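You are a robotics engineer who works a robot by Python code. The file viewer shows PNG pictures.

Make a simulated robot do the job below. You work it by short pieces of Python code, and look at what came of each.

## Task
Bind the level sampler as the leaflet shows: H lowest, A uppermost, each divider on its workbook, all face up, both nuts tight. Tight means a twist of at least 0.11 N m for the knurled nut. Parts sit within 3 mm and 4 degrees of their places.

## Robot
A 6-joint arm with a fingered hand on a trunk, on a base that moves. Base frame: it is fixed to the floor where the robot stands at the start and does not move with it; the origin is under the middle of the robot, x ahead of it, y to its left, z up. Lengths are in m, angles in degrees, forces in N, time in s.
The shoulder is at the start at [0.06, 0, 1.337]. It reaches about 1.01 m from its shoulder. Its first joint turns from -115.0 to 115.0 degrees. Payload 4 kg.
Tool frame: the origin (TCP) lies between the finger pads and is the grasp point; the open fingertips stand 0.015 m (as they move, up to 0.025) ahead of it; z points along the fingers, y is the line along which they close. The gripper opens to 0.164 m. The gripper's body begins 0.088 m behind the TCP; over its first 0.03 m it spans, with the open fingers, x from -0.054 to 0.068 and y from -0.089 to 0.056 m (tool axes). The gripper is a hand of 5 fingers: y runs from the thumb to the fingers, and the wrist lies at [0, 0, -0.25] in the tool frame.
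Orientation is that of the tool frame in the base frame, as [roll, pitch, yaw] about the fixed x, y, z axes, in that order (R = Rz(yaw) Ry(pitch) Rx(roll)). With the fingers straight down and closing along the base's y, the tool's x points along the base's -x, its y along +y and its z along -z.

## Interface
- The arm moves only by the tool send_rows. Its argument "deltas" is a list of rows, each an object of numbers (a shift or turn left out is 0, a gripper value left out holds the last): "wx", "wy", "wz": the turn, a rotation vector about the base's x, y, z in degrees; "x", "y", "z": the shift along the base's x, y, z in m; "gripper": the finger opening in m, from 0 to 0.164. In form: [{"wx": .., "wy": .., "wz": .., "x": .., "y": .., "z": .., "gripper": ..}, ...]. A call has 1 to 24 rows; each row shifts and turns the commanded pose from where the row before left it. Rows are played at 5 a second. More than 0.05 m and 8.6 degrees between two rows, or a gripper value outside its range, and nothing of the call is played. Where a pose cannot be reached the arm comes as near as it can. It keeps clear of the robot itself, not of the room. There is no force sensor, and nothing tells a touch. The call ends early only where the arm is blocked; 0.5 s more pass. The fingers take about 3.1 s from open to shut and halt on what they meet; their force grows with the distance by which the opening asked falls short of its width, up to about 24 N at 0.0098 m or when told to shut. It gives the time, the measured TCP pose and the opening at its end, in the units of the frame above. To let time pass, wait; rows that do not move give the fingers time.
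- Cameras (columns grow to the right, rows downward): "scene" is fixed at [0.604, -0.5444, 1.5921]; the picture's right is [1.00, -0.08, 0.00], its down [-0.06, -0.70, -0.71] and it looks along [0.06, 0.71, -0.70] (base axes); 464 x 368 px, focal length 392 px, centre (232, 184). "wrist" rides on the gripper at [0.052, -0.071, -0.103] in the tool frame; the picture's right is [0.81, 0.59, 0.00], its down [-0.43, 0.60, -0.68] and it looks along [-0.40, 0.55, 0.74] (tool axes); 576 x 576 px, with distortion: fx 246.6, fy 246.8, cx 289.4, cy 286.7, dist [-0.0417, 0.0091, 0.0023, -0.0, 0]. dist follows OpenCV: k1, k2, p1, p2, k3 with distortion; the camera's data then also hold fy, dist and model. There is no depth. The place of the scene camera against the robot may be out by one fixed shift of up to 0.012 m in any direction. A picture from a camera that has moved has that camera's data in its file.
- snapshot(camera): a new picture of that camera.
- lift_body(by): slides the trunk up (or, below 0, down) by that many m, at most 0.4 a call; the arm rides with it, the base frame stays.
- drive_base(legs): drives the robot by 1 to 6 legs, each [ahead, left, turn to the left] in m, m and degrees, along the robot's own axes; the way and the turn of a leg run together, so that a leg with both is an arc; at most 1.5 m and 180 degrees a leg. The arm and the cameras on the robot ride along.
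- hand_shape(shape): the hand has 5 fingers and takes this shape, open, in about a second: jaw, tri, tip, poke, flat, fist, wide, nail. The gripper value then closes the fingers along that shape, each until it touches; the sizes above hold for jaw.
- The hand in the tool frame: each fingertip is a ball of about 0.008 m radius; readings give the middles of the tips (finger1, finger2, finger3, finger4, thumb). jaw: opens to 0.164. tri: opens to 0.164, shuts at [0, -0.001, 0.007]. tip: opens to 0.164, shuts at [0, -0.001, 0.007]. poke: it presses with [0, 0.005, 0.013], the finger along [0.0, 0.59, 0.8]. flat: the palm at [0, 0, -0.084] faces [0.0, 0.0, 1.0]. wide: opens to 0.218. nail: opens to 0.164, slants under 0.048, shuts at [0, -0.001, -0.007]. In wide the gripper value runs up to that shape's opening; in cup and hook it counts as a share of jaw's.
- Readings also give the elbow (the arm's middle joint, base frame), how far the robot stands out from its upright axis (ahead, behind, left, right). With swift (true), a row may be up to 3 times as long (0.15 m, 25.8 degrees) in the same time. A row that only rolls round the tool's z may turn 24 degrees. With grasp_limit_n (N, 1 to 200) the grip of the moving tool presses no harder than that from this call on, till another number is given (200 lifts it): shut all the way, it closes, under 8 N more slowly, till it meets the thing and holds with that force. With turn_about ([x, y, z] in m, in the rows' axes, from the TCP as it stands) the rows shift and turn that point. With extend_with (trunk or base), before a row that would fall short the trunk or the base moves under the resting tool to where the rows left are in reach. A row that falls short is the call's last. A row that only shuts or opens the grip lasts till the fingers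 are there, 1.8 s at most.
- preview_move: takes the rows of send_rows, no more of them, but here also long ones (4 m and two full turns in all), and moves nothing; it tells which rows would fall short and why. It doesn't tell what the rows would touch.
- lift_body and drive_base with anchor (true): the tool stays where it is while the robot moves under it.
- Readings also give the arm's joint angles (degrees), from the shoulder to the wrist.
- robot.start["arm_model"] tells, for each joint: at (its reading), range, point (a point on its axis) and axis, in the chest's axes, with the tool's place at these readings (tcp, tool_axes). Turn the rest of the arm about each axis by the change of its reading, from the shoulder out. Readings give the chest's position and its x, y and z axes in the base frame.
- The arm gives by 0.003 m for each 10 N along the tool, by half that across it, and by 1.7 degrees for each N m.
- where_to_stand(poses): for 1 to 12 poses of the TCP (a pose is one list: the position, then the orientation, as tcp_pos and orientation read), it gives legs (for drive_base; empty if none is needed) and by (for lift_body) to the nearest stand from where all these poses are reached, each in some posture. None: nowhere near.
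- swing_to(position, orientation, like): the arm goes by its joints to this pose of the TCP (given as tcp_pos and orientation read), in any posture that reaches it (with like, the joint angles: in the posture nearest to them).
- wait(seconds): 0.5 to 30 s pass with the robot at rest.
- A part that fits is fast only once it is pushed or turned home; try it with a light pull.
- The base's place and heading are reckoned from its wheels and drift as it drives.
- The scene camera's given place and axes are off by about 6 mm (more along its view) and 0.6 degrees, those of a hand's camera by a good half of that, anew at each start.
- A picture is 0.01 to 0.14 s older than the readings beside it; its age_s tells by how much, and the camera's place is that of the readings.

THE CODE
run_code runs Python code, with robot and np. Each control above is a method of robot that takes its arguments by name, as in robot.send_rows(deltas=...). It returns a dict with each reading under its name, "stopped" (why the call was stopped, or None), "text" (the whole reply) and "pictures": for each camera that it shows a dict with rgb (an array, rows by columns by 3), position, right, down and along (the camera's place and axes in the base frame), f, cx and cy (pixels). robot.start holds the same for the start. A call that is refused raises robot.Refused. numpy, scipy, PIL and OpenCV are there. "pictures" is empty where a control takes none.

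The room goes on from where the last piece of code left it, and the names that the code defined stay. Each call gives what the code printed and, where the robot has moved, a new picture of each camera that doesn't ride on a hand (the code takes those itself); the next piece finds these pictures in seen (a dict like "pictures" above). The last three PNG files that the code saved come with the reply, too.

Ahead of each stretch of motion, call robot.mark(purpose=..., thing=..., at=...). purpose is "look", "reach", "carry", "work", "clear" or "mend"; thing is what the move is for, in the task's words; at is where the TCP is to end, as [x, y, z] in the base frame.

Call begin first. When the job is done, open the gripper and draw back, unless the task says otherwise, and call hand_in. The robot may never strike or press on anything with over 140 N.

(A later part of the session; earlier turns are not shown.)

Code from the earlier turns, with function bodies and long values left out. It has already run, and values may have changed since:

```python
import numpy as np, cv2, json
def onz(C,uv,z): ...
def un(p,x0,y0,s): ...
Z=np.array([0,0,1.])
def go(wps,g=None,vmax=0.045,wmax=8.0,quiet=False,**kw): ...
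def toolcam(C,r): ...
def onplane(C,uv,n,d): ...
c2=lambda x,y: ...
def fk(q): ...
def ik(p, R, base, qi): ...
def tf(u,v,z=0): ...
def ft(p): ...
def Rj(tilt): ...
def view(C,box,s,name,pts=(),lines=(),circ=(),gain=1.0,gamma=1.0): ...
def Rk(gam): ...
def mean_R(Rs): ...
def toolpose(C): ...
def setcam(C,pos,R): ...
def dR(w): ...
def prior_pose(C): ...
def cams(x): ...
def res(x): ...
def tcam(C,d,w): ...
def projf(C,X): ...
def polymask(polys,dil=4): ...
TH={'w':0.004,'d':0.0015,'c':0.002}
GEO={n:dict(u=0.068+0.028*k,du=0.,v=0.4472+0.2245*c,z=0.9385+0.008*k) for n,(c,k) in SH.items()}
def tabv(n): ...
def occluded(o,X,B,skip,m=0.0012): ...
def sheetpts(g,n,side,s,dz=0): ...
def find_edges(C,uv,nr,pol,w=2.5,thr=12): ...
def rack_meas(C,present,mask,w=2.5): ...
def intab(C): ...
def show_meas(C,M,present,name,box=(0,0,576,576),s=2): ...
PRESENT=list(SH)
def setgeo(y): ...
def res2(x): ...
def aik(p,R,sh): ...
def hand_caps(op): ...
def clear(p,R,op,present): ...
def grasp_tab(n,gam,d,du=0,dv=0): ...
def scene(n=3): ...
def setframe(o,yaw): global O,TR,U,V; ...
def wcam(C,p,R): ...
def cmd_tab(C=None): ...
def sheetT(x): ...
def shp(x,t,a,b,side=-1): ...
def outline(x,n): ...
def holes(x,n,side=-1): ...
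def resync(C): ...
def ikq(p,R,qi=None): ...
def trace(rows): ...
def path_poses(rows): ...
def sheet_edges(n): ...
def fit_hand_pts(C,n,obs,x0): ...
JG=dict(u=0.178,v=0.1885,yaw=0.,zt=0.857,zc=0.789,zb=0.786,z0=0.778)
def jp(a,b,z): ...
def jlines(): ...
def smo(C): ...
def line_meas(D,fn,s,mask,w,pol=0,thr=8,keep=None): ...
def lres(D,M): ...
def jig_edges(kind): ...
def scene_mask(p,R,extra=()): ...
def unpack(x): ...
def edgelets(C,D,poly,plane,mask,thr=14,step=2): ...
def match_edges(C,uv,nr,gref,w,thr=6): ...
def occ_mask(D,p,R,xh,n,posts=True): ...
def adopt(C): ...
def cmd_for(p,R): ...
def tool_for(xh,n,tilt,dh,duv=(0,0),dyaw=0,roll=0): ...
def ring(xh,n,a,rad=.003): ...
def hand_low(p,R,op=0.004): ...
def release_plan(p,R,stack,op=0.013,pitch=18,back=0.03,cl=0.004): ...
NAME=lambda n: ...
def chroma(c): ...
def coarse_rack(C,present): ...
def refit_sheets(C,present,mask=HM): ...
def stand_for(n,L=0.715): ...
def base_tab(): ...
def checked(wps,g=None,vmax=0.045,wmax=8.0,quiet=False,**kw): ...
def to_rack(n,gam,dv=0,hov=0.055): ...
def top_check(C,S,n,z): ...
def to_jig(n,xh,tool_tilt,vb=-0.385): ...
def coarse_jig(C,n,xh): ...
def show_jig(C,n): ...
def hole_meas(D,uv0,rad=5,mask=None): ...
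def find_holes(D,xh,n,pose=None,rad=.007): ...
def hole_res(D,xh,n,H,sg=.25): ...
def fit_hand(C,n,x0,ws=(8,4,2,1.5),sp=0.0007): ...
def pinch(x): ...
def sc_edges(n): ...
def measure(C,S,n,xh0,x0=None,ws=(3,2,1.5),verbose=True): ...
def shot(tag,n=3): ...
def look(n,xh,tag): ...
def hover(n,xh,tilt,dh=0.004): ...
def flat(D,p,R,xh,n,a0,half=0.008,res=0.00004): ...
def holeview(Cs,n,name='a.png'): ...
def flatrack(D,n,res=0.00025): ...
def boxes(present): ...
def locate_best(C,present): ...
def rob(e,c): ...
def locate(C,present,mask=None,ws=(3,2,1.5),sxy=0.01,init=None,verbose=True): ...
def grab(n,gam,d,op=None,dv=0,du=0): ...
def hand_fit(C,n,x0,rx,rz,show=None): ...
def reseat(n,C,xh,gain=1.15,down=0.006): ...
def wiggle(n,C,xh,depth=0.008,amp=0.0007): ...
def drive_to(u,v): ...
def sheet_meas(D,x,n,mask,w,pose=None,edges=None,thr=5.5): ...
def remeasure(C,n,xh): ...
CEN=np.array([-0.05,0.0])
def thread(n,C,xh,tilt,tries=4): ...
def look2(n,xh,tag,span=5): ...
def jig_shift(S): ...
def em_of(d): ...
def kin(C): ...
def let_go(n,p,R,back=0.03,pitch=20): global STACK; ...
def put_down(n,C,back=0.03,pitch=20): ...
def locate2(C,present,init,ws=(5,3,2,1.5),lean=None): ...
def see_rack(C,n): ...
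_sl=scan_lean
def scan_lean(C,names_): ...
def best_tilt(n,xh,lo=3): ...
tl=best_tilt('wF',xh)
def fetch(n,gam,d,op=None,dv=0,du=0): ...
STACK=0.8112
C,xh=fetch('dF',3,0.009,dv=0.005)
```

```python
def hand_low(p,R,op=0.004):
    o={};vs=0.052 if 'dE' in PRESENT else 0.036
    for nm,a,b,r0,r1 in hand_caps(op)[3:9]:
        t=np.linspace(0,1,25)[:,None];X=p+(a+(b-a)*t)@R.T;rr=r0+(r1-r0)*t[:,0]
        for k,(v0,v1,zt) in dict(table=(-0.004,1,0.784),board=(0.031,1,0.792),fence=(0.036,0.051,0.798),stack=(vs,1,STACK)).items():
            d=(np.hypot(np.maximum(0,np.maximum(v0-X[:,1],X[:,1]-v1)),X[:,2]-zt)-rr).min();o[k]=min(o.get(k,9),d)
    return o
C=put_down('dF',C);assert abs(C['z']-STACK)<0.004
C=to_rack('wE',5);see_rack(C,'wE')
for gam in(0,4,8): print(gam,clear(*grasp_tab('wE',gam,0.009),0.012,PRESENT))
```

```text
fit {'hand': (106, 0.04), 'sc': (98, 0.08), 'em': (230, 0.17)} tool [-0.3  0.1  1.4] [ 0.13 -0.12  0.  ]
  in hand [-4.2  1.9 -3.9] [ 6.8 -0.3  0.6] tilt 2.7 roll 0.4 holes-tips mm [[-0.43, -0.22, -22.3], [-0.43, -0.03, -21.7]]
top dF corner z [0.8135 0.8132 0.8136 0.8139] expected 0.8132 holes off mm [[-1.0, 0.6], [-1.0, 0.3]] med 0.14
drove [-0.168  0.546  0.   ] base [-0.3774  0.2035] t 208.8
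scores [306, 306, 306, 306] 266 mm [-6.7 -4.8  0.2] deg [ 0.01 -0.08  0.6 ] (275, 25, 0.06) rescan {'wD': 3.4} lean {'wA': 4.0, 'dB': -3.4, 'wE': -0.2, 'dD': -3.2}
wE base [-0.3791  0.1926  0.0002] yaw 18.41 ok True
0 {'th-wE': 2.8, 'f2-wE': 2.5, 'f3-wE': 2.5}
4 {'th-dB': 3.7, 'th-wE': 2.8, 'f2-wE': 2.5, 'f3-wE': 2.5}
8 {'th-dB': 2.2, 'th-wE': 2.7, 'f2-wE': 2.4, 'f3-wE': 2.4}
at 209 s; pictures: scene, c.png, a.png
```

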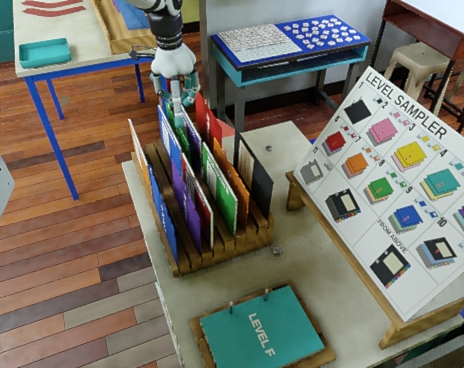

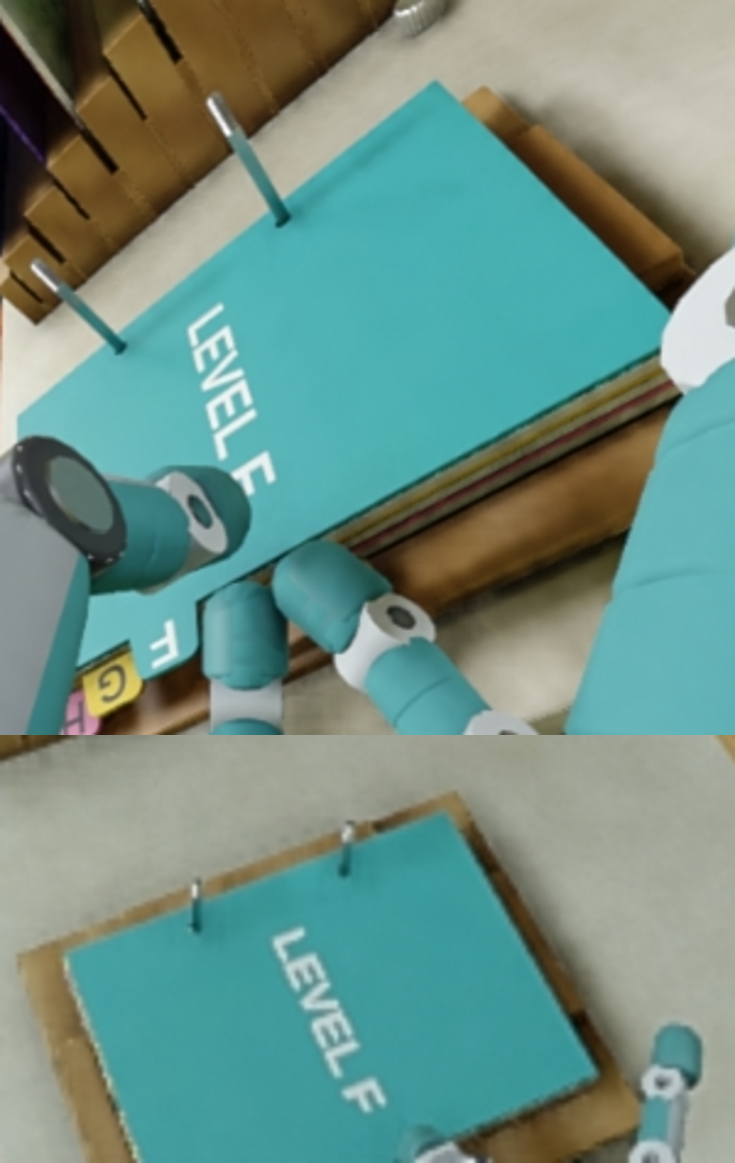

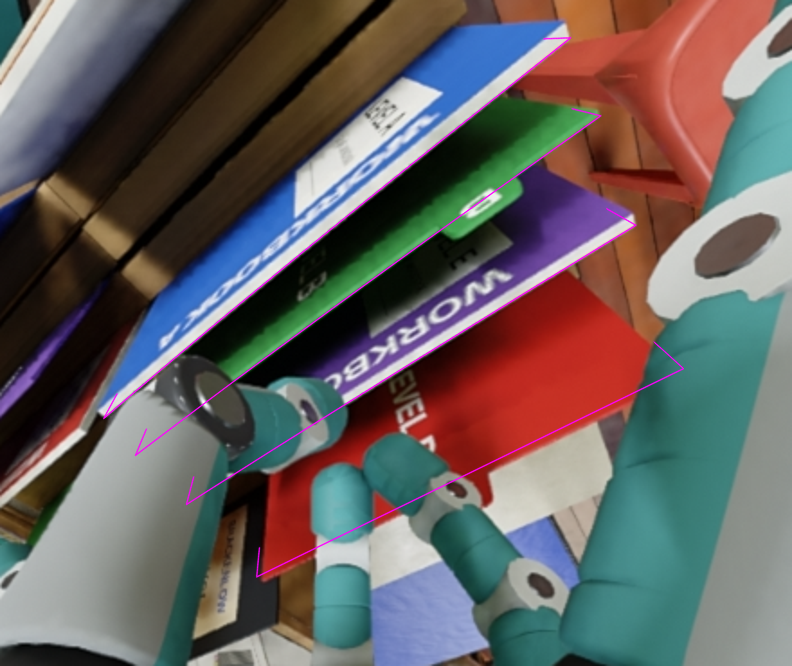

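```python
C,xh=fetch('wE',7,0.009)
```

```text
clearance {}
grip 0.0034 [[0.0064, 0.0069, 0.0069], [-0.0068, 0.007, 0.0058], [0.0, -0.0073, 0.0042]]
in hand mm [-0.6  0.8 -4.7] deg [ 5.93  1.3  -0.08] pinch 0.1 {'fore': 29, 'spine': 69, 'top': 13, 'l0': 20, 'l1': 20, 'l2': 20, 'l3': 20} med 0.08 holes off [(np.float64(0.8), np.float64(-0.7)), (np.float64(0.7), np.float64(-1.1))]
drove [ 0.18  -0.554  0.   ] base [-0.3722 -0.3906] t 218.3
least room on the way 0.04
t 222.6 stop None tcp [0.739, -0.2985, 0.8821] [-95.5, 0.0, 18.1] open 0.0026 q [-36.1, 93.2, 0.0, 67.9, 106.6, 78.7, 18.1] base [0.3445, -0.8538, 1.1] trunk [-0.865, 0.125]
  err mm [-0.  -0.3  0.2] deg [ 0.47  0.16 -0.31]
in hand mm [-0.4 -2.8 -4.4] deg [-7.2  -0.49  3.19] pinch -0.0 {'fore': 20, 'spine': 51, 'top': 14, 'l0': 20, 'l1': 20, 'l2': 20, 'l3': 20} med 0.1 holes off [(np.float64(0.2), np.float64(-0.1)), (np.float64(-0.6), np.float64(-1.0))]
coarse jig 5160 0.0 -0.0 -1.0
 fit {'hand': (165, 0.18), 'sc': (176, 0.18), 'em': (419, 0.11)} tool [ 1.8 -1.  -0.4] [ 0.47 -0.01 -0.57]
  in hand [-0.3 -2.9 -4.7] [-7.2 -0.6  3.2] tilt 12.7 roll -3.2 holes-tips mm [[1.64, -48.48, 2.52], [1.51, -48.99, -1.95]]
tilt 10.0
 fit {'hand': (173, 0.19), 'sc': (175, 0.15), 'em': (259, 0.16)} tool [-0.1  0.1  0.7] [ 0.41  0.02 -0.09]
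  in hand [-0.3 -2.8 -4.3] [-7.3 -0.7  3.3] tilt 10.2 roll -0.2 holes-tips mm [[-0.11, 0.53, 5.32], [-0.11, 0.52, 5.06]]
 fit {'hand': (172, 0.19), 'sc': (174, 0.15), 'em': (255, 0.14)} tool [-0.1  0.1 -0.3] [ 0.39 -0.35 -0.02]
  in hand [-0.3 -2.8 -4.2] [-7.3 -0.8  3.5] tilt 10.0 roll 0.2 holes-tips mm [[-0.14, 0.58, 3.4], [-0.14, 0.69, 3.68]]
 fit {'hand': (173, 0.19), 'sc': (176, 0.13), 'em': (254, 0.14)} tool [1.1 0.2 0.4] [ 0.44 -0.04  0.08]
  in hand [-0.4 -2.8 -4.3] [-7.1 -0.6  3.4] tilt 9.7 roll -0.2 holes-tips mm [[1.22, 0.49, 4.84], [1.22, 0.29, 4.49]]
 fit {'hand': (173, 0.19), 'sc': (175, 0.13), 'em': (260, 0.15)} tool [-0.6 -0.5  0.3] [ 0.28 -0.26 -0.14]
  in hand [-0.3 -3.  -4.3] [-7.3 -0.6  3.6] tilt 10.4 roll 0.0 holes-tips mm [[-0.37, -0.37, 2.94], [-0.37, -0.54, 2.98]]
 fit {'hand': (173, 0.2), 'sc': (176, 0.14), 'em': (239, 0.13)} tool [ 0.2  0.1 -0.5] [ 0.31 -0.21  0.02]
  in hand [-0.6 -2.6 -4.4] [-5.6 -0.4  5.1] tilt 8.7 roll -1.5 holes-tips mm [[0.17, 1.17, 1.21], [0.14, 0.63, -0.9]]
  caught: shift [-0.21 -0.9 ] turn 0.39
 fit {'hand': (171, 0.15), 'sc': (175, 0.13), 'em': (247, 0.1)} tool [ 0.1  0.3 -0.6] [ 0.29 -0.09  0.09]
  in hand [-0.6 -2.7 -4.4] [-6.6 -0.2  4.8] tilt 9.7 roll -1.3 holes-tips mm [[0.26, 0.06, -4.33], [0.24, -0.08, -6.17]]
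threaded True
at 229 s; pictures: scene, b.png, a.png
```

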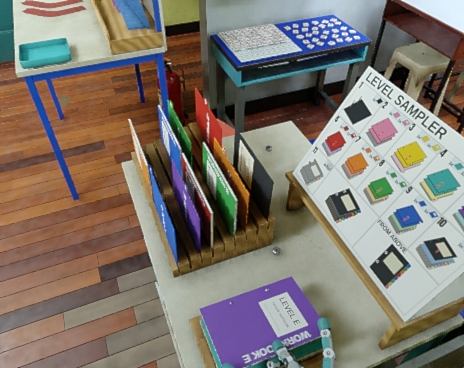

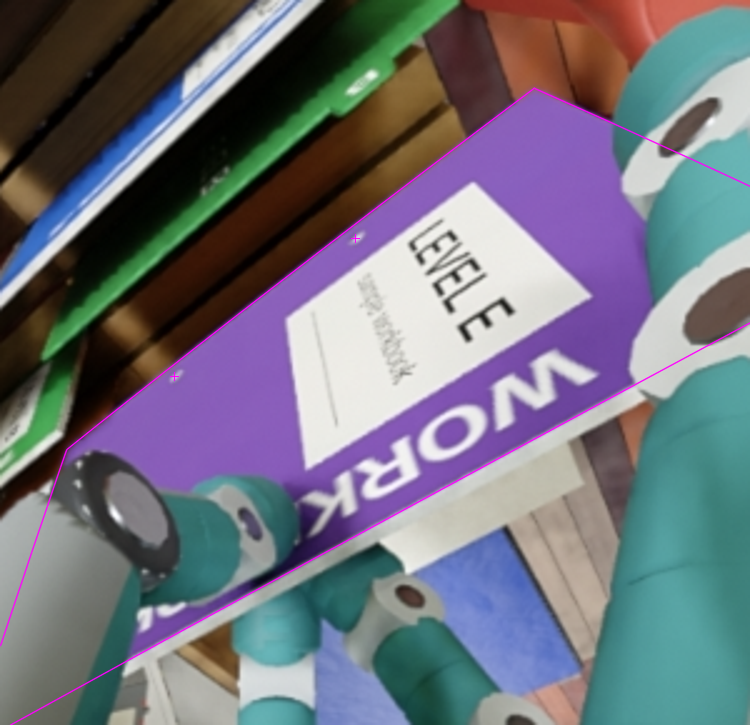

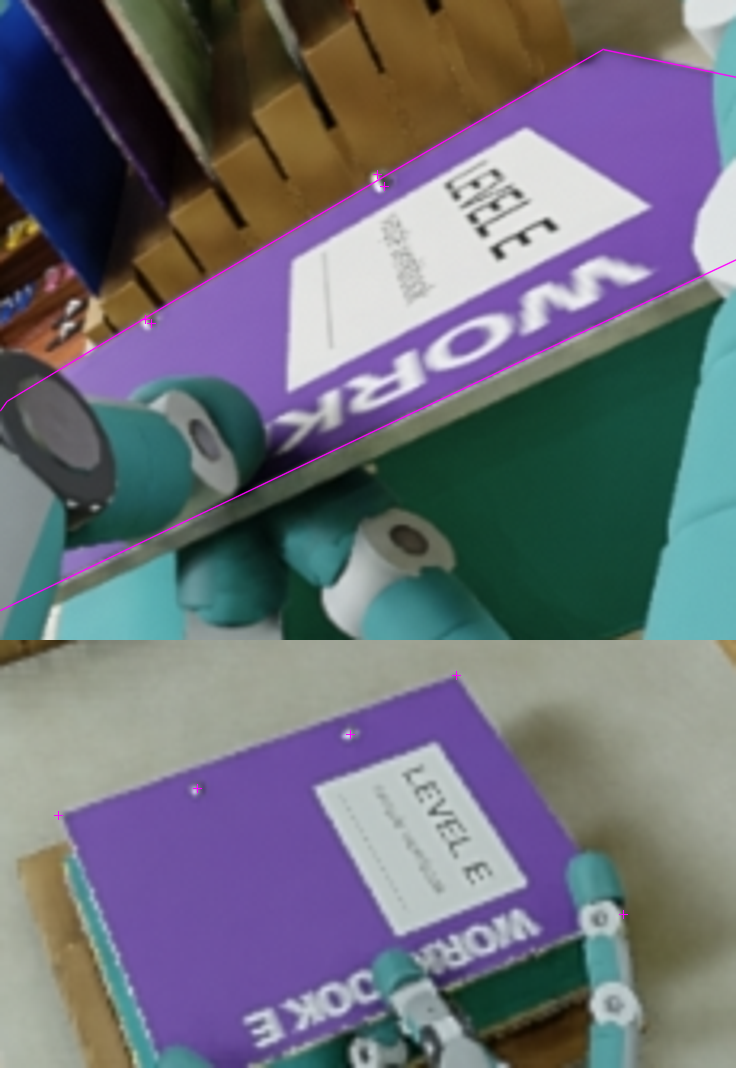

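```python
BIAS=np.array([0.05,0.1])
def thread(n,C,xh,tilt,tries=4):
    t=TH[n[0]]*500
    for it in range(2):
        if np.abs(C['off'][:,:2]-CEN).max()<(0.6 if it==0 else 0.7) and abs(C['off'][0,1]-C['off'][1,1])<0.65 and abs(C['off'][0,2]-C['off'][1,2])<1.4 and C['off'][:,2].max()<t+5: break
        o=C['off'].mean(0)[:2]-CEN
        checked([cmd_for(*tool_for(xh,n,C['tilt'] if abs(C['tilt']-tilt)<.6 else tilt,0.002+t/2000-0.0003*it,duv=(CEN+0.15*o)/1e3))],vmax=0.003,wmax=1,quiet=True);C,xh=look(n,xh,'fine '+n)
    p,R=C['pose'];o=C['off'].mean(0);q=p+np.r_[0.75*(CEN-o[:2])+BIAS,0]/1e3;h=(o[2]-t)/1e3
    checked([cmd_for(q-Z*max(h-.0008,.0003),R)+(0.5,),cmd_for(q-Z*(h+0.005),R)],vmax=0.003,quiet=True)
    C,xh=look2(n,xh,'on '+n,span=3)
    for it in range(tries):
        C['on']=bool((C['off'][:,2]-t).max()<-2.8)
        if C['on']: break
        p,R=C['pose'];o=(C['off'][:,:2]-CEN)/1e3;m=o.mean(0);yaw=(o[1,1]-o[0,1])/0.08;c=(p+holes(xh,n,0)@R.T).mean(0)
        Q=dR([0,0,-yaw*1.1]);p2=c+Q@(p-c)-np.array([1.3*m[0],m[1],0]);print('  caught: shift',np.round(-m*1e3,2),'turn',round(-np.degrees(yaw),2))
        checked([cmd_for(p2,Q@R)+(0.4,),cmd_for(p2-Z*0.0025,Q@R)],vmax=0.003,wmax=1,quiet=True);C,xh=look2(n,xh,'reseat '+n,span=4)
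    C['on']=bool((C['off'][:,2]-t).max()<-2.8);print('threaded',C['on']);return C,xh
C=put_down('wE',C);assert abs(C['z']-STACK)<0.004
C=to_rack('dE',8,dv=0.02);see_rack(C,'dE')
for gam in(4,8): print(gam,clear(*grasp_tab('dE',gam,0.009,0,0.02),0.012,PRESENT))
```

```text
fit {'hand': (150, 0.18), 'sc': (171, 0.24), 'em': (244, 0.11)} tool [-0.1  0.1  0.7] [ 0.47 -0.1   0.04]
  in hand [-0.5 -2.9 -4.3] [-6.9 -0.   4.6] tilt 9.8 roll -1.1 holes-tips mm [[0.38, 0.33, -26.95], [0.37, 0.04, -28.42]]
top wE corner z [0.8178 0.8179 0.8184 0.8182] expected 0.8172 holes off mm [[-0.5, 0.2], [-0.5, 0.1]] med 0.24
drove [-0.091  0.279  0.   ] base [-0.3747 -0.0887] t 242.0
scores [279, 279, 279, 279] 278 mm [-2.1  4.2  0.1] deg [-0.2   0.09  0.79] (225, 54, 0.09) rescan {'dE': 4.6} lean {'dA': 3.8, 'dE': 3.3, 'wD': 3.3}
dE base [-0.369  -0.0912  0.0001] yaw 18.24 ok True
4 {'th-dE': 3.8, 'f2-dE': 3.5, 'f2-wD': -3.9, 'f3-dE': 3.5, 'f3-wD': -3.9}
8 {'th-dE': 3.7, 'f2-dE': 3.4, 'f2-wD': -2.1, 'f3-dE': 3.4, 'f3-wD': -2.1}
at 242 s; pictures: scene, c.png, a.png
```

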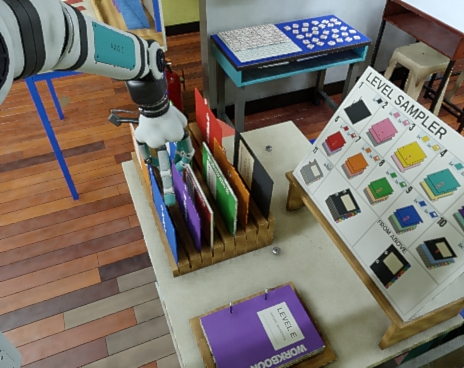

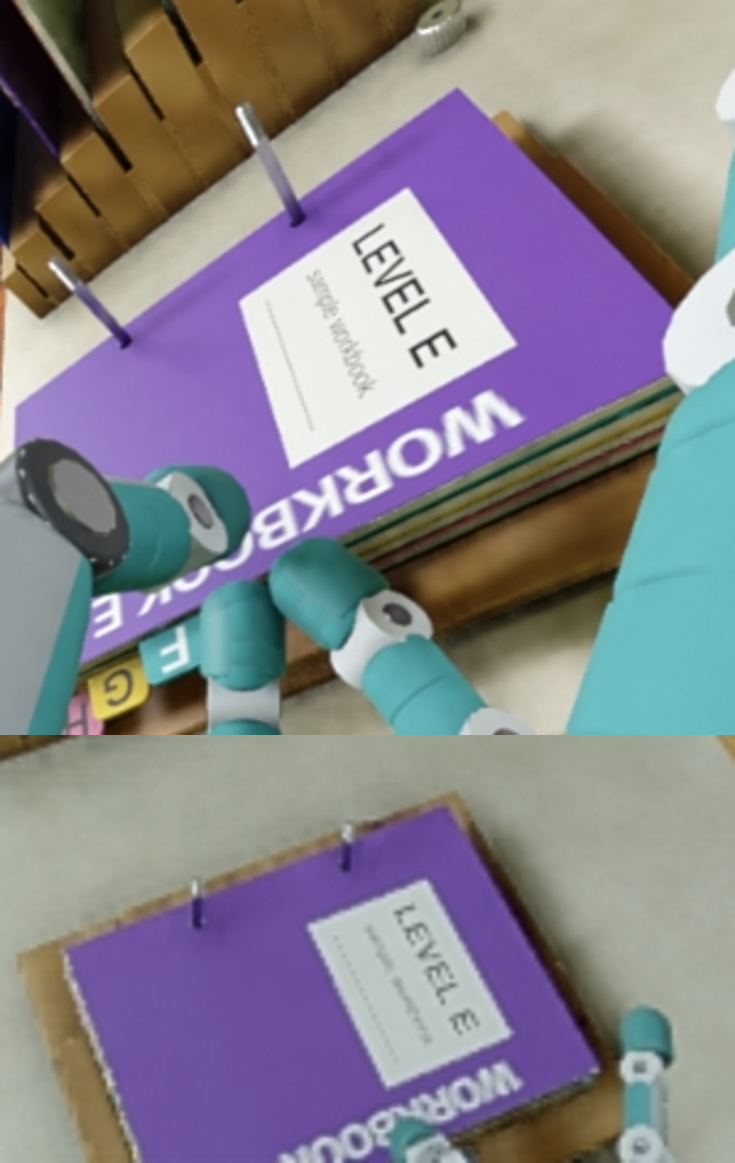

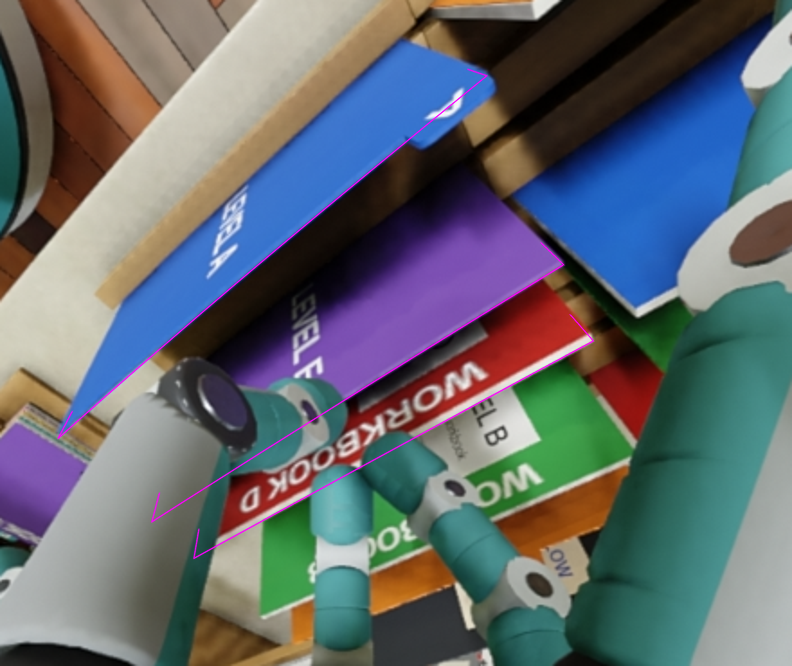

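```python
C,xh=fetch('dE',9,0.008,dv=0.02,du=-0.0018)
```

```text
clearance {'f2-dE': 1.5, 'f2-wD': 0.5, 'f3-dE': 1.5, 'f3-wD': 0.5}
grip 0.0003 [[0.0064, 0.0058, 0.0078], [-0.0057, 0.0056, 0.0085], [0.0001, -0.0073, 0.0052]]
in hand mm [-20.7   3.1  -2.9] deg [10.94  1.13  0.06] pinch -0.3 {'fore': 25, 'spine': 69, 'top': 28, 'bot': 7} med 0.07 holes off [(np.float64(-0.7), np.float64(-0.8)), (np.float64(0.4), np.float64(-2.5))]
drove [ 0.08  -0.272  0.   ] base [-0.3758 -0.3767] t 249.3
least room on the way 0.036
t 253.5 stop None tcp [0.7514, -0.2947, 0.8834] [-97.8, 0.0, 18.3] open 0.0 q [-34.1, 93.1, 0.0, 65.2, 103.0, 76.7, 21.1] base [0.328, -0.8436, 0.9] trunk [-0.865, 0.125]
  err mm [0.4 0.2 1.5] deg [0.19 0.06 0.06]
in hand mm [-20.3   4.   -2.7] deg [10.51 -0.24 -0.63] pinch -0.4 {'fore': 24, 'spine': 69, 'top': 29, 'bot': 6} med 0.09 holes off [(np.float64(-0.0), np.float64(-0.0)), (np.float64(-0.2), np.float64(0.1))]
coarse jig 2865 -0.006 -0.003 -0.5
 fit {'hand': (133, 0.12), 'sc': (75, 0.13), 'em': (232, 0.11)} tool [-4.2 -2.3 -1. ] [ 0.35  0.12 -0.26]
  in hand [-20.6   3.5  -3.5] [10.4 -0.1 -0.7] tilt -2.7 roll 0.5 holes-tips mm [[-3.83, -46.26, 29.3], [-3.83, -46.24, 30.06]]
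tilt 3.0
 fit {'hand': (127, 0.08), 'sc': (103, 0.09), 'em': (244, 0.14)} tool [ 0.  -0.3 -0. ] [0.26 0.17 0.07]
  in hand [-20.7   3.6  -3.1] [10.2  0.1 -0.7] tilt 3.2 roll 0.0 holes-tips mm [[0.33, 0.11, 3.71], [0.33, -0.08, 3.77]]
 fit {'hand': (122, 0.08), 'sc': (103, 0.1), 'em': (243, 0.14)} tool [-0.3  0.1  0.9] [ 0.41  0.1  -0.05]
  in hand [-20.7   3.5  -3.2] [10.2  0.1 -0.7] tilt 3.1 roll 0.1 holes-tips mm [[-0.02, 0.27, -2.76], [-0.02, -0.04, -2.58]]
threaded True
at 256 s; pictures: scene, b.png, a.png
```

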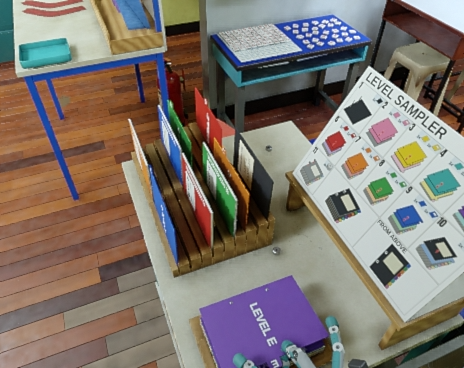

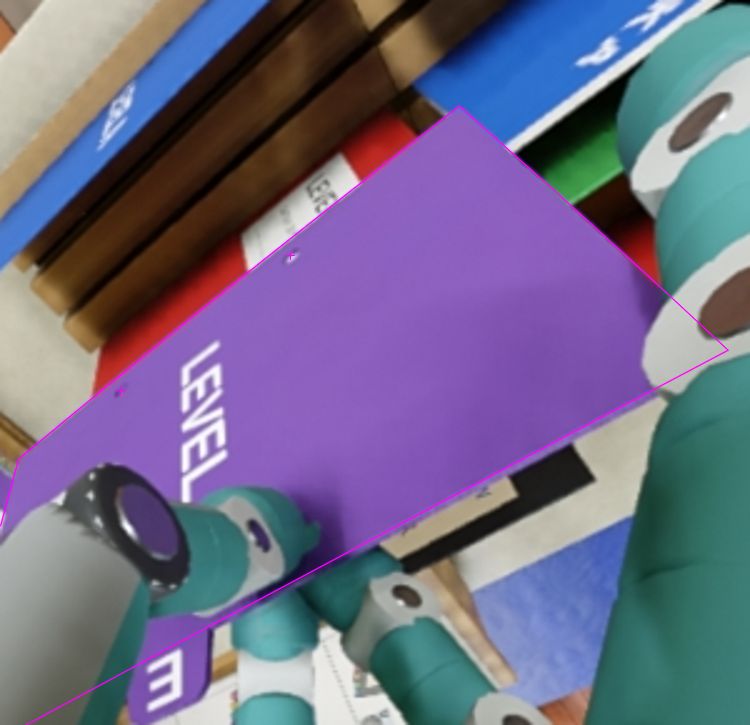

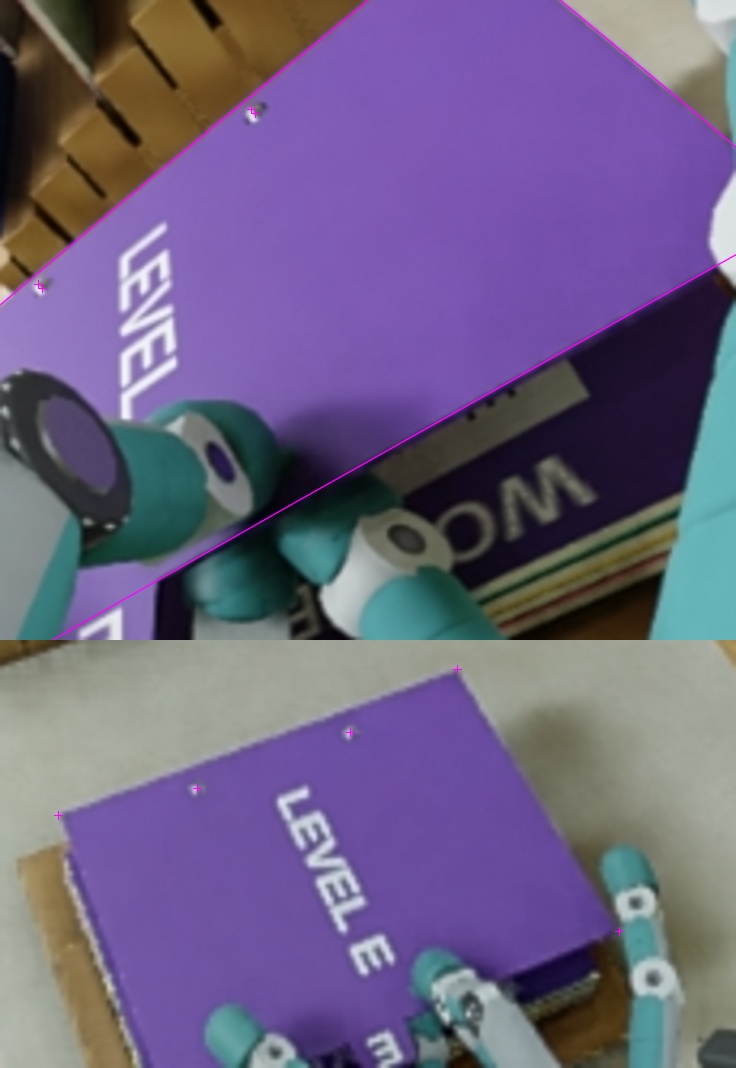

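```python
LAID=['wH','dH','wG','dG','wF','dF','wE'];TABZ={}
def hand_low(p,R,op=0.004):
    o={};B=dict(table=(-1,1,-0.004,1,0.784),board=(-1,1,0.031,1,0.792),fence=(-1,1,0.036,0.051,0.798),stack=(-1,1,0.051,1,STACK))
    for n,z in TABZ.items(): B[n]=(JG['u']+tabv(n)[0],JG['u']+tabv(n)[1],0.036,0.06,z)
    for nm,a,b,r0,r1 in hand_caps(op)[3:9]:
        t=np.linspace(0,1,25)[:,None];X=p+(a+(b-a)*t)@R.T;rr=r0+(r1-r0)*t[:,0]
        for k,(u0,u1,v0,v1,zt) in B.items():
            hd=np.hypot(np.maximum(0,np.maximum(v0-X[:,1],X[:,1]-v1)),np.maximum(0,np.maximum(u0-X[:,0],X[:,0]-u1)))
            d=(np.hypot(hd,np.maximum(X[:,2]-zt,0))-rr).min();o[k]=min(o.get(k,9),d)
    return o
TABZ['dF']=0.8135
def best_tilt(n,xh,lo=3):
    for tl in np.arange(lo,13,0.5):
        if min(hand_low(*tool_for(xh,n,tl,-0.007)).values())<0.004: continue
        if abs(ikq(*cmd_for(*tool_for(xh,n,tl,0.007,(0,-0.026))))[0][5])<80.2 and abs(ikq(*cmd_for(*tool_for(xh,n,tl,0.004)))[0][5])<79.5: return tl
def lay(n,C):
    global STACK
    assert C['on'];C=put_down(n,C);assert abs(C['z']-STACK)<0.004,'stack height';STACK=0.6*STACK+0.4*(C['z']-0.0004);LAID.append(n)
    if n[0]=='d': TABZ[n]=STACK
    return C
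STACK=0.8175
C=lay('dE',C)
C=to_rack('wD',9);see_rack(C,'wD');print(clear(*grasp_tab('wD',9,0.009),0.012,PRESENT))
```

```text
fit {'hand': (123, 0.19), 'sc': (106, 0.11), 'em': (204, 0.17)} tool [-0.8 -0.1 -0.2] [ 0.36 -0.04 -0.06]
  in hand [-21.1   3.4  -3.5] [10.4  0.2 -0.9] tilt 3.0 roll 0.4 holes-tips mm [[-0.99, 0.0, -20.93], [-1.0, -0.49, -20.39]]
top dE corner z [0.82   0.8197 0.8197 0.8201] expected 0.8195 holes off mm [[-0.9, 0.1], [-0.9, 0.3]] med 0.12
drove [-0.087  0.297  0.   ] base [-0.3731 -0.0653] t 268.3
scores [193, 193, 193, 193] 193 mm [ 4.2  3.7 -0.8] deg [-0.29 -0.01 -0.12] (178, 24, 0.1) rescan {} lean {'wD': 3.3, 'wB': 3.4}
wD base [-0.3699 -0.0605 -0.0008] yaw 18.6 ok True
{'th-wD': 2.6, 'f2-wD': 2.4, 'f3-wD': 2.4}
at 268 s; pictures: scene, c.png, a.png
```

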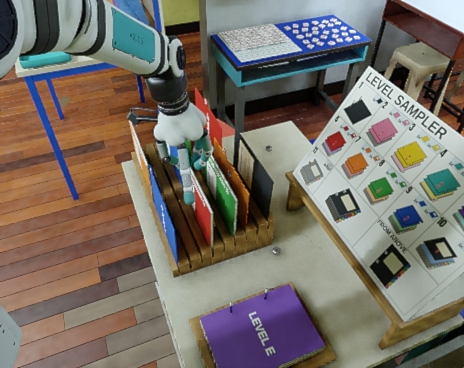

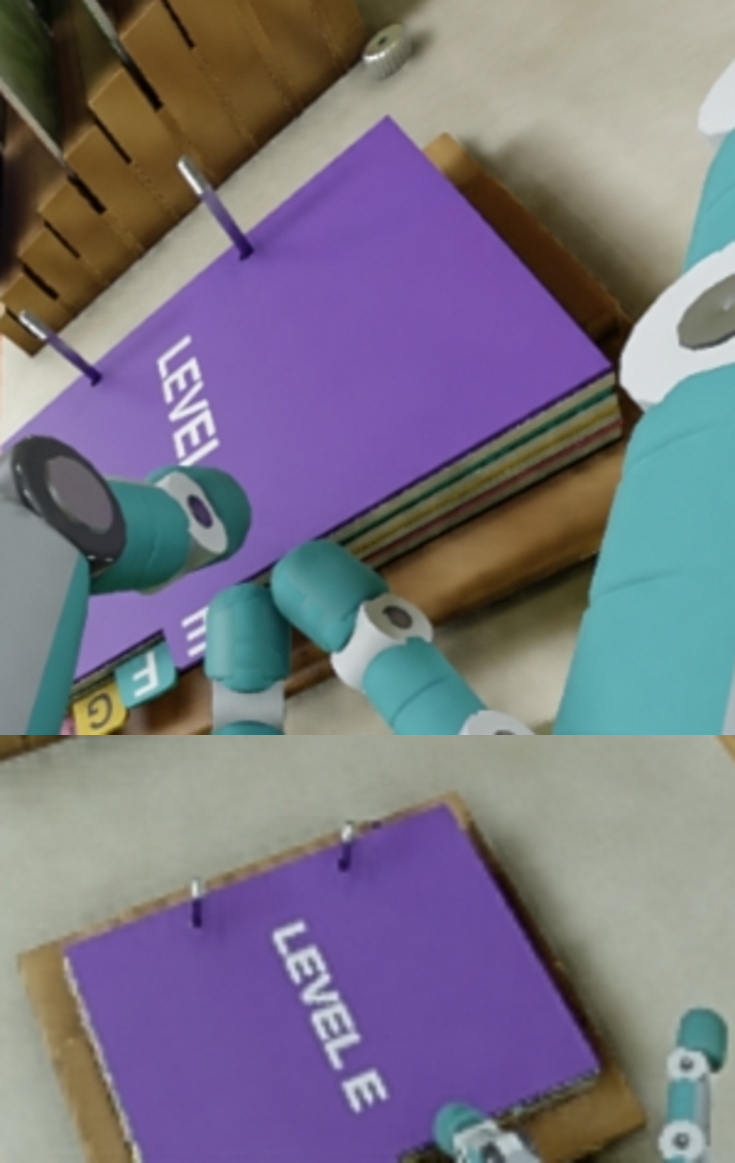

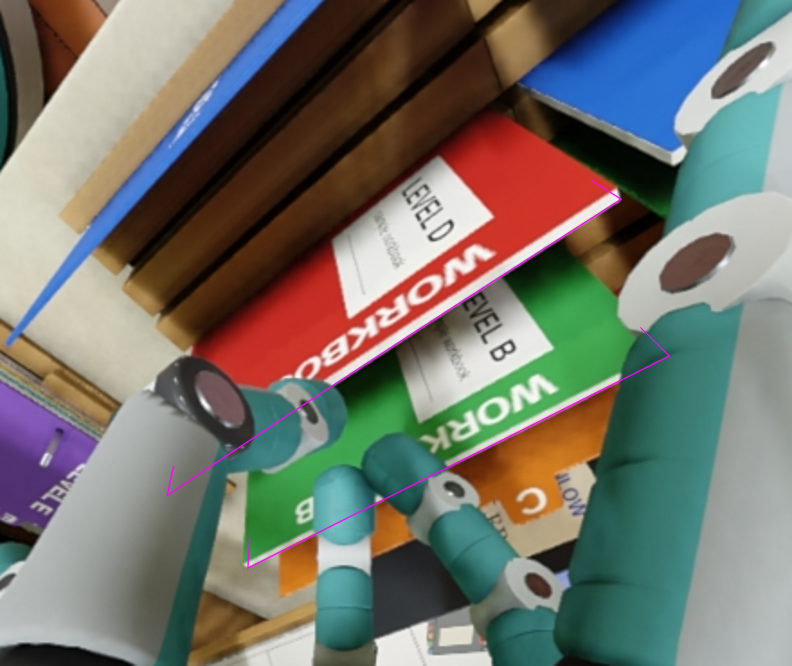

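```python
C,xh=fetch('wD',10,0.009)
```

```text
clearance {}
grip 0.0017 [[0.0056, 0.0049, 0.0075], [-0.0058, 0.0056, 0.0073], [-0.0009, -0.0079, 0.0048]]
in hand mm [ 0.   0.8 -3.5] deg [10.48 -1.28 -0.22] pinch 0.3 {'fore': 28, 'spine': 69, 'top': 17, 'bot': 7, 'l0': 20, 'l1': 20, 'l2': 20, 'l3': 20} med 0.12 holes off [(np.float64(0.8), np.float64(-0.2)), (np.float64(0.4), np.float64(-0.7))]
drove [ 0.101 -0.306  0.   ] base [-0.3741 -0.3906] t 277.5
least room on the way 0.049
t 281.8 stop None tcp [0.7383, -0.2967, 0.8801] [-95.3, 0.1, 19.1] open 0.0016 q [-36.6, 93.9, 0.0, 66.4, 105.9, 78.8, 19.0] base [0.3444, -0.8549, 1.2] trunk [-0.865, 0.125]
  err mm [ 0.   0.9 -1.8] deg [0.63 0.32 0.5 ]
in hand mm [ 0.9 -3.4 -3.8] deg [-4.41 -3.74 -3.96] pinch -0.5 {'fore': 27, 'spine': 54, 'top': 18, 'l0': 20, 'l1': 20, 'l2': 20, 'l3': 20} med 0.13 holes off [(np.float64(0.1), np.float64(0.4)), (np.float64(0.5), np.float64(-0.8))]
coarse jig 4500 0.0015 0.003 0.0
 fit {'hand': (179, 0.18), 'sc': (179, 0.24), 'em': (374, 0.13)} tool [ 3.4  2.8 -1.9] [0.65 0.05 0.37]
  in hand [ 0.9 -3.4 -3.8] [-4.4 -3.7 -4. ] tilt 9.9 roll 3.4 holes-tips mm [[-4.64, -46.27, 3.39], [-5.03, -39.75, 8.14]]
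tilt 6.5
 fit {'hand': (177, 0.22), 'sc': (179, 0.23), 'em': (251, 0.17)} tool [ 0.5 -0.1  1. ] [ 0.73  0.23 -0.04]
  in hand [ 0.9 -3.6 -3.8] [-4.7 -3.6 -4.3] tilt 6.7 roll 0.1 holes-tips mm [[0.67, 0.04, 5.59], [0.67, -0.03, 5.78]]
 fit {'hand': (178, 0.17), 'sc': (180, 0.2), 'em': (257, 0.18)} tool [ 0.6 -0.3 -0.1] [ 0.81  0.11 -0.04]
  in hand [ 0.9 -3.6 -3.8] [-4.9 -3.7 -4.9] tilt 6.9 roll 0.7 holes-tips mm [[0.82, -0.26, 2.96], [0.81, -0.22, 4.0]]
 fit {'hand': (179, 0.18), 'sc': (180, 0.22), 'em': (269, 0.17)} tool [-0.5  0.4 -0.2] [0.71 0.02 0.03]
  in hand [ 1.  -4.  -3.6] [-6.7 -3.7 -5.7] tilt 8.8 roll 0.8 holes-tips mm [[-0.47, -0.09, -1.17], [-0.48, 0.17, -0.12]]
 fit {'hand': (178, 0.16), 'sc': (180, 0.21), 'em': (274, 0.18)} tool [ 0.7 -0.3  0.7] [0.7  0.06 0.  ]
  in hand [ 1.  -3.9 -3.6] [-6.6 -3.7 -5.6] tilt 8.7 roll 0.7 holes-tips mm [[0.4, -0.32, -2.49], [0.39, 0.01, -1.54]]
threaded True
at 286 s; pictures: scene, b.png, a.png
```

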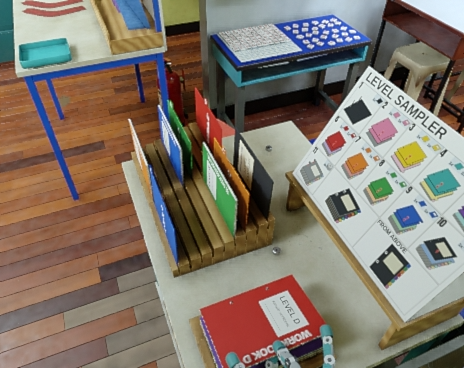

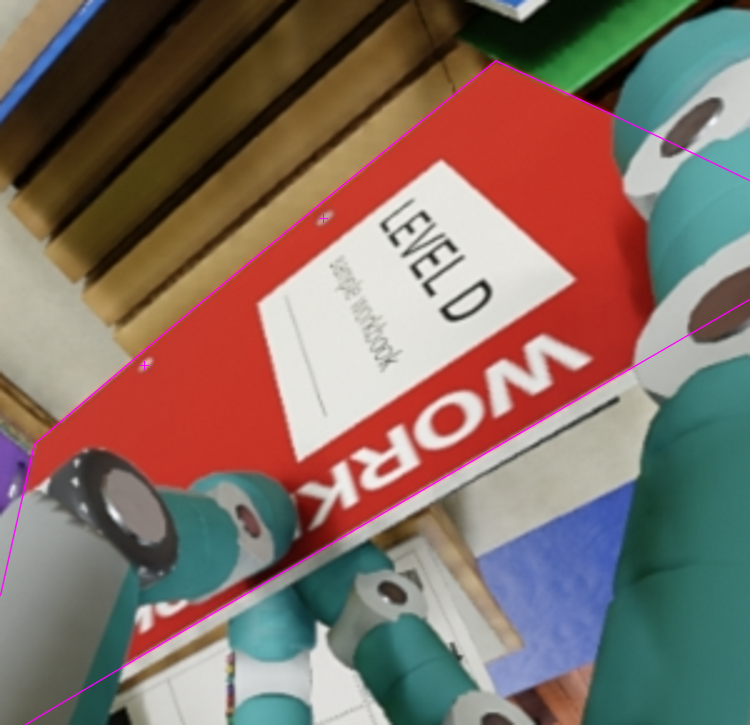

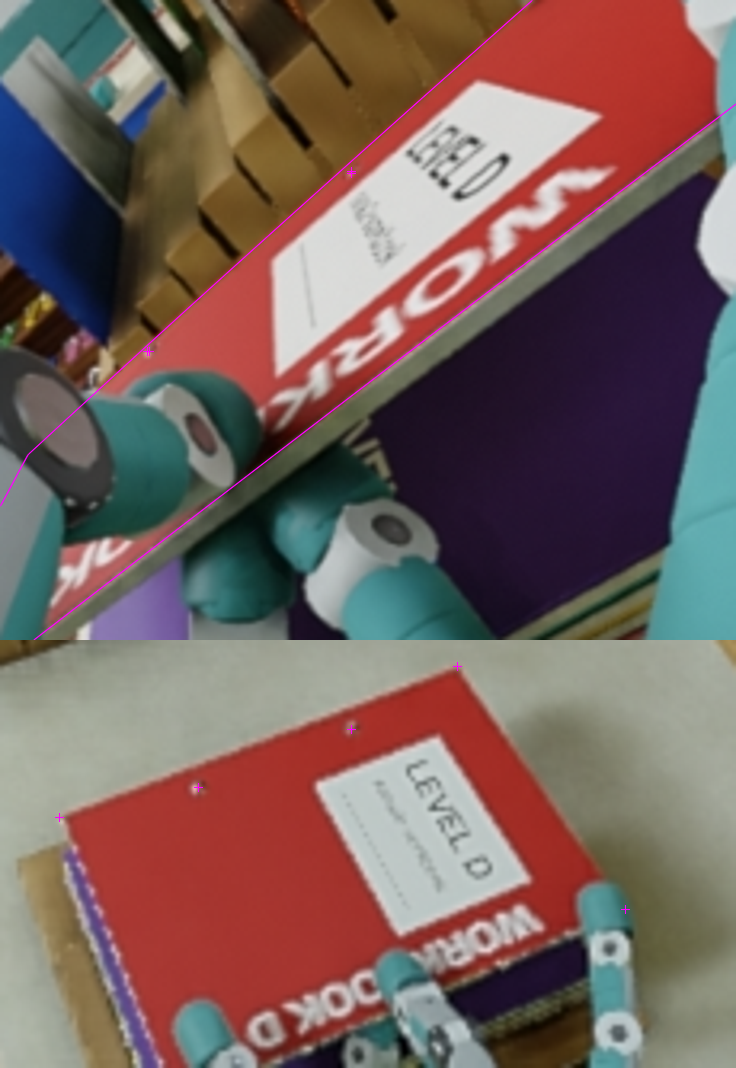

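```python
C=lay('wD',C)
C=to_rack('dD',5,dv=-0.02);see_rack(C,'dD');print(clear(*grasp_tab('dD',5,0.009,0,-0.02),0.012,PRESENT))
```

```text
fit {'hand': (180, 0.22), 'sc': (180, 0.2), 'em': (291, 0.14)} tool [ 0.1 -0.1 -0.3] [0.9  0.1  0.04]
  in hand [ 1.2 -3.7 -3.5] [-6.2 -4.1 -5.9] tilt 8.1 roll 0.9 holes-tips mm [[-0.36, -0.33, -14.0], [-0.37, 0.54, -12.78]]
top wD corner z [0.8242 0.8244 0.8248 0.8247] expected 0.8235 holes off mm [[-0.2, 0.2], [-0.2, 0.1]] med 0.28
drove [-0.204  0.637  0.   ] base [-0.3739  0.2809] t 299.9
scores [158, 158, 151, 151] 127 mm [ 7.3 -2.7  0.4] deg [-0.1   0.04 -0.62] (148, 2, 0.14) rescan {} lean {'dD': -3.2}
dD base [-0.3705  0.2851  0.0004] yaw 18.9 ok False
{'th-dD': 3.8, 'f2-dD': 3.5, 'f3-dD': 3.5}
at 300 s; pictures: scene, c.png, a.png
```

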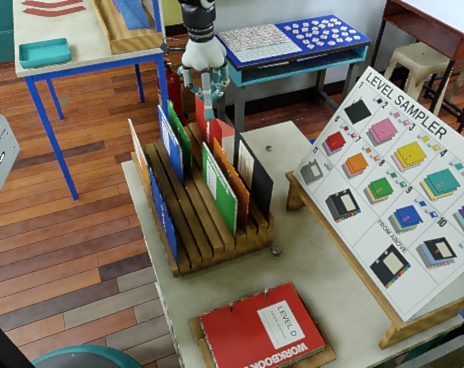

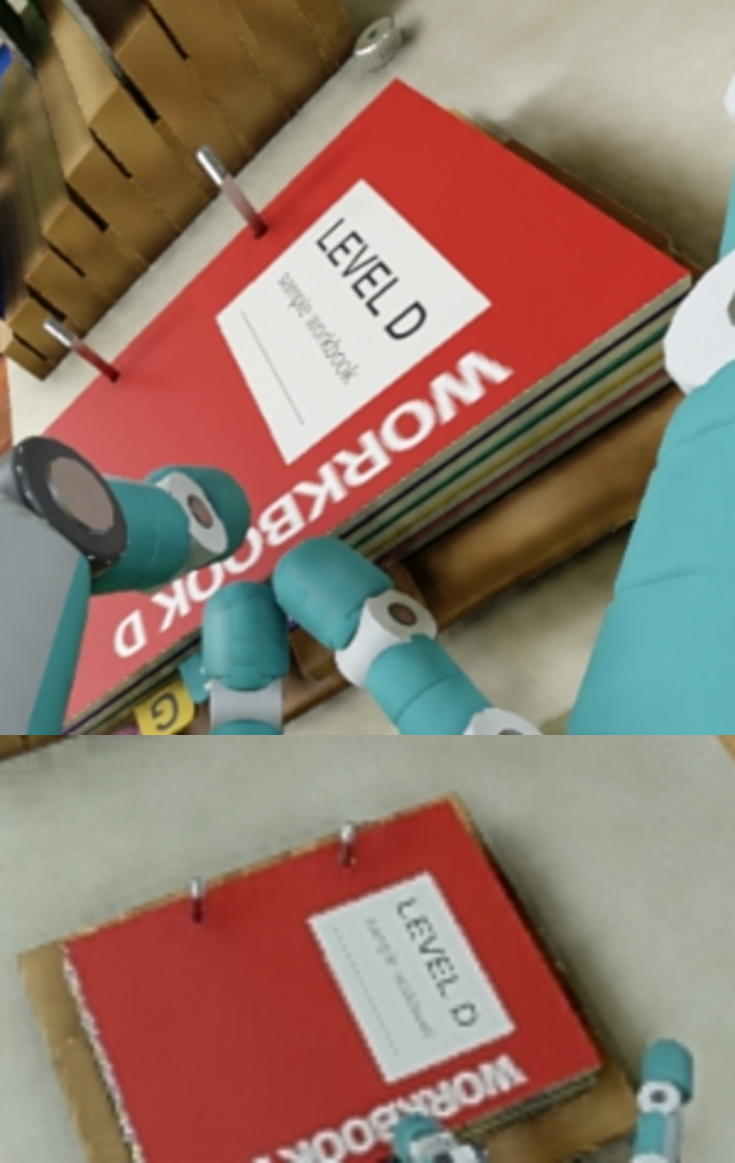

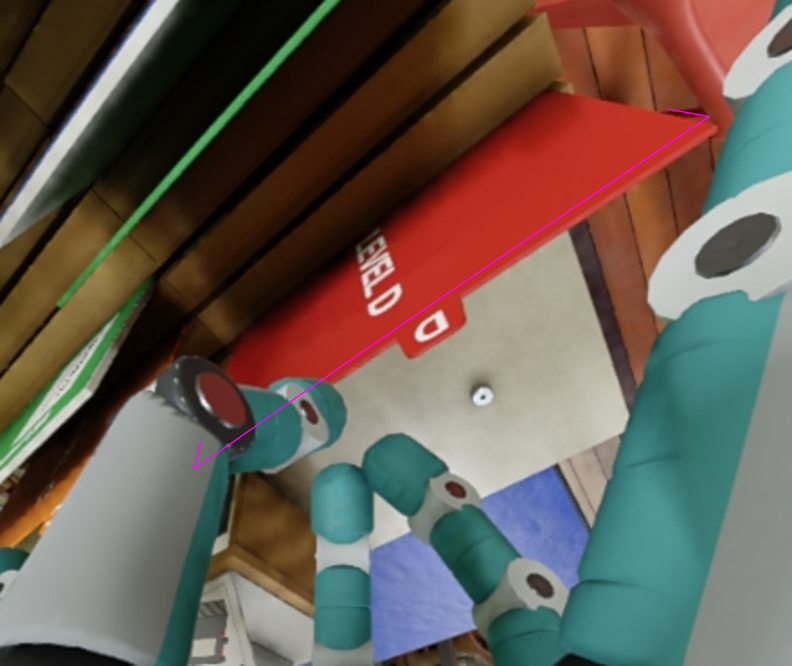

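```python
GEO['dD']['u']=0.0686+0.196+0.0035
see_rack(C,'dD');CN2=C;print('far nut',onz(wcam(C,*C['pose']),un((482,395),100,10,1.8),0.789))
```

```text
scores [171, 154, 134, 133] 156 mm [-0.3 -1.1 -0.2] deg [-0.15  0.01  0.02] (178, 9, 0.16) rescan {'dD': -3.0} lean {'dD': 1.3}
dD base [-0.3707  0.2837  0.0002] yaw 18.88 ok True
far nut [0.4688 0.6756 0.789 ]
at 300 s; pictures: a.png
```

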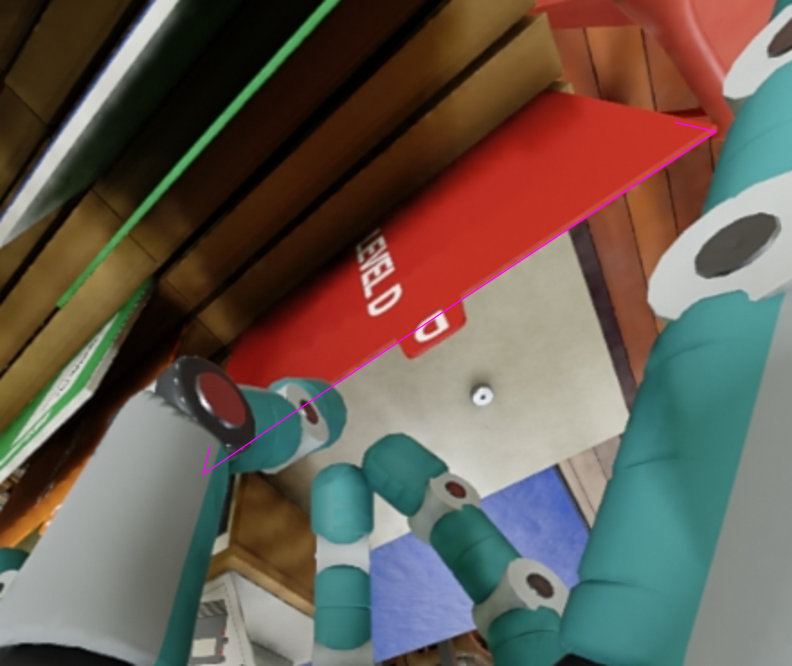

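```python
C,xh=fetch('dD',5,0.009,dv=-0.02)
```

```text
clearance {}
grip 0.0 [[0.006, 0.0065, 0.006], [-0.0062, 0.0063, 0.0071], [0.0004, -0.0047, 0.005]]
in hand mm [18.9  2.7 -4.4] deg [7.33 0.28 0.18] pinch 0.1 {'fore': 29, 'spine': 69, 'top': 16, 'bot': 2} med 0.06 holes off [(np.float64(-0.2), np.float64(-0.9)), (np.float64(0.1), np.float64(-1.6))]
drove [ 0.198 -0.628  0.   ] base [-0.3736 -0.3799] t 310.6
least room on the way 0.039
t 314.7 stop None tcp [0.7228, -0.307, 0.8822] [-97.4, 0.2, 19.1] open 0.0 q [-36.0, 90.7, 0.0, 73.1, 105.2, 78.1, 15.8] base [0.3464, -0.8503, 1.2] trunk [-0.865, 0.125]
  err mm [0.2 0.4 0.3] deg [0.5  0.38 0.22]
in hand mm [19.3  3.3 -4.5] deg [ 6.85 -0.83  1.56] pinch -0.1 {'fore': 26, 'spine': 62, 'top': 13} med 0.11 holes off [(np.float64(0.5), np.float64(-1.2)), (np.float64(-0.3), np.float64(-0.2))]
coarse jig 3094 0.0045 -0.003 1.0
 fit {'hand': (105, 0.14), 'sc': (63, 0.11), 'em': (245, 0.13)} tool [ 0.8 -4.6 -0.9] [0.61 0.33 0.39]
  in hand [19.1  3.2 -4.6] [ 6.8 -0.8  1.5] tilt 0.6 roll -1.9 holes-tips mm [[-1.44, -50.4, 23.68], [-1.5, -48.68, 21.0]]
tilt 3.0
 fit {'hand': (105, 0.09), 'sc': (110, 0.1), 'em': (277, 0.19)} tool [ 0.7 -0.5  0. ] [0.69 0.56 0.15]
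  in hand [18.7  3.1 -4.7] [ 6.6 -0.8  1.6] tilt 3.1 roll -0.3 holes-tips mm [[-0.08, -0.63, 4.55], [-0.08, -0.4, 4.12]]
 fit {'hand': (104, 0.08), 'sc': (113, 0.1), 'em': (280, 0.15)} tool [-0.3 -0.1  0.9] [0.56 0.36 0.15]
  in hand [18.5  3.  -4.9] [ 6.6 -0.8  1.6] tilt 3.2 roll 0.2 holes-tips mm [[-0.76, -0.33, 3.62], [-0.76, -0.21, 3.89]]
 fit {'hand': (108, 0.1), 'sc': (130, 0.15), 'em': (285, 0.23)} tool [-1.  -0.3  0. ] [ 0.57 -0.12  0.03]
  in hand [17.8  2.5 -5.3] [ 6.5 -0.6  1.5] tilt 3.4 roll 0.6 holes-tips mm [[-1.45, -0.45, 2.61], [-1.46, -0.68, 3.43]]
 fit {'hand': (101, 0.24), 'sc': (131, 0.22), 'em': (281, 0.21)} tool [-0.4 -0.2  0.8] [ 0.63 -0.24  0.02]
  in hand [16.9  1.9 -5.8] [ 6.3 -0.5  1.8] tilt 3.5 roll 0.5 holes-tips mm [[-1.48, -0.51, -3.23], [-1.49, -0.82, -2.52]]
threaded True
at 320 s; pictures: scene, b.png, a.png
```

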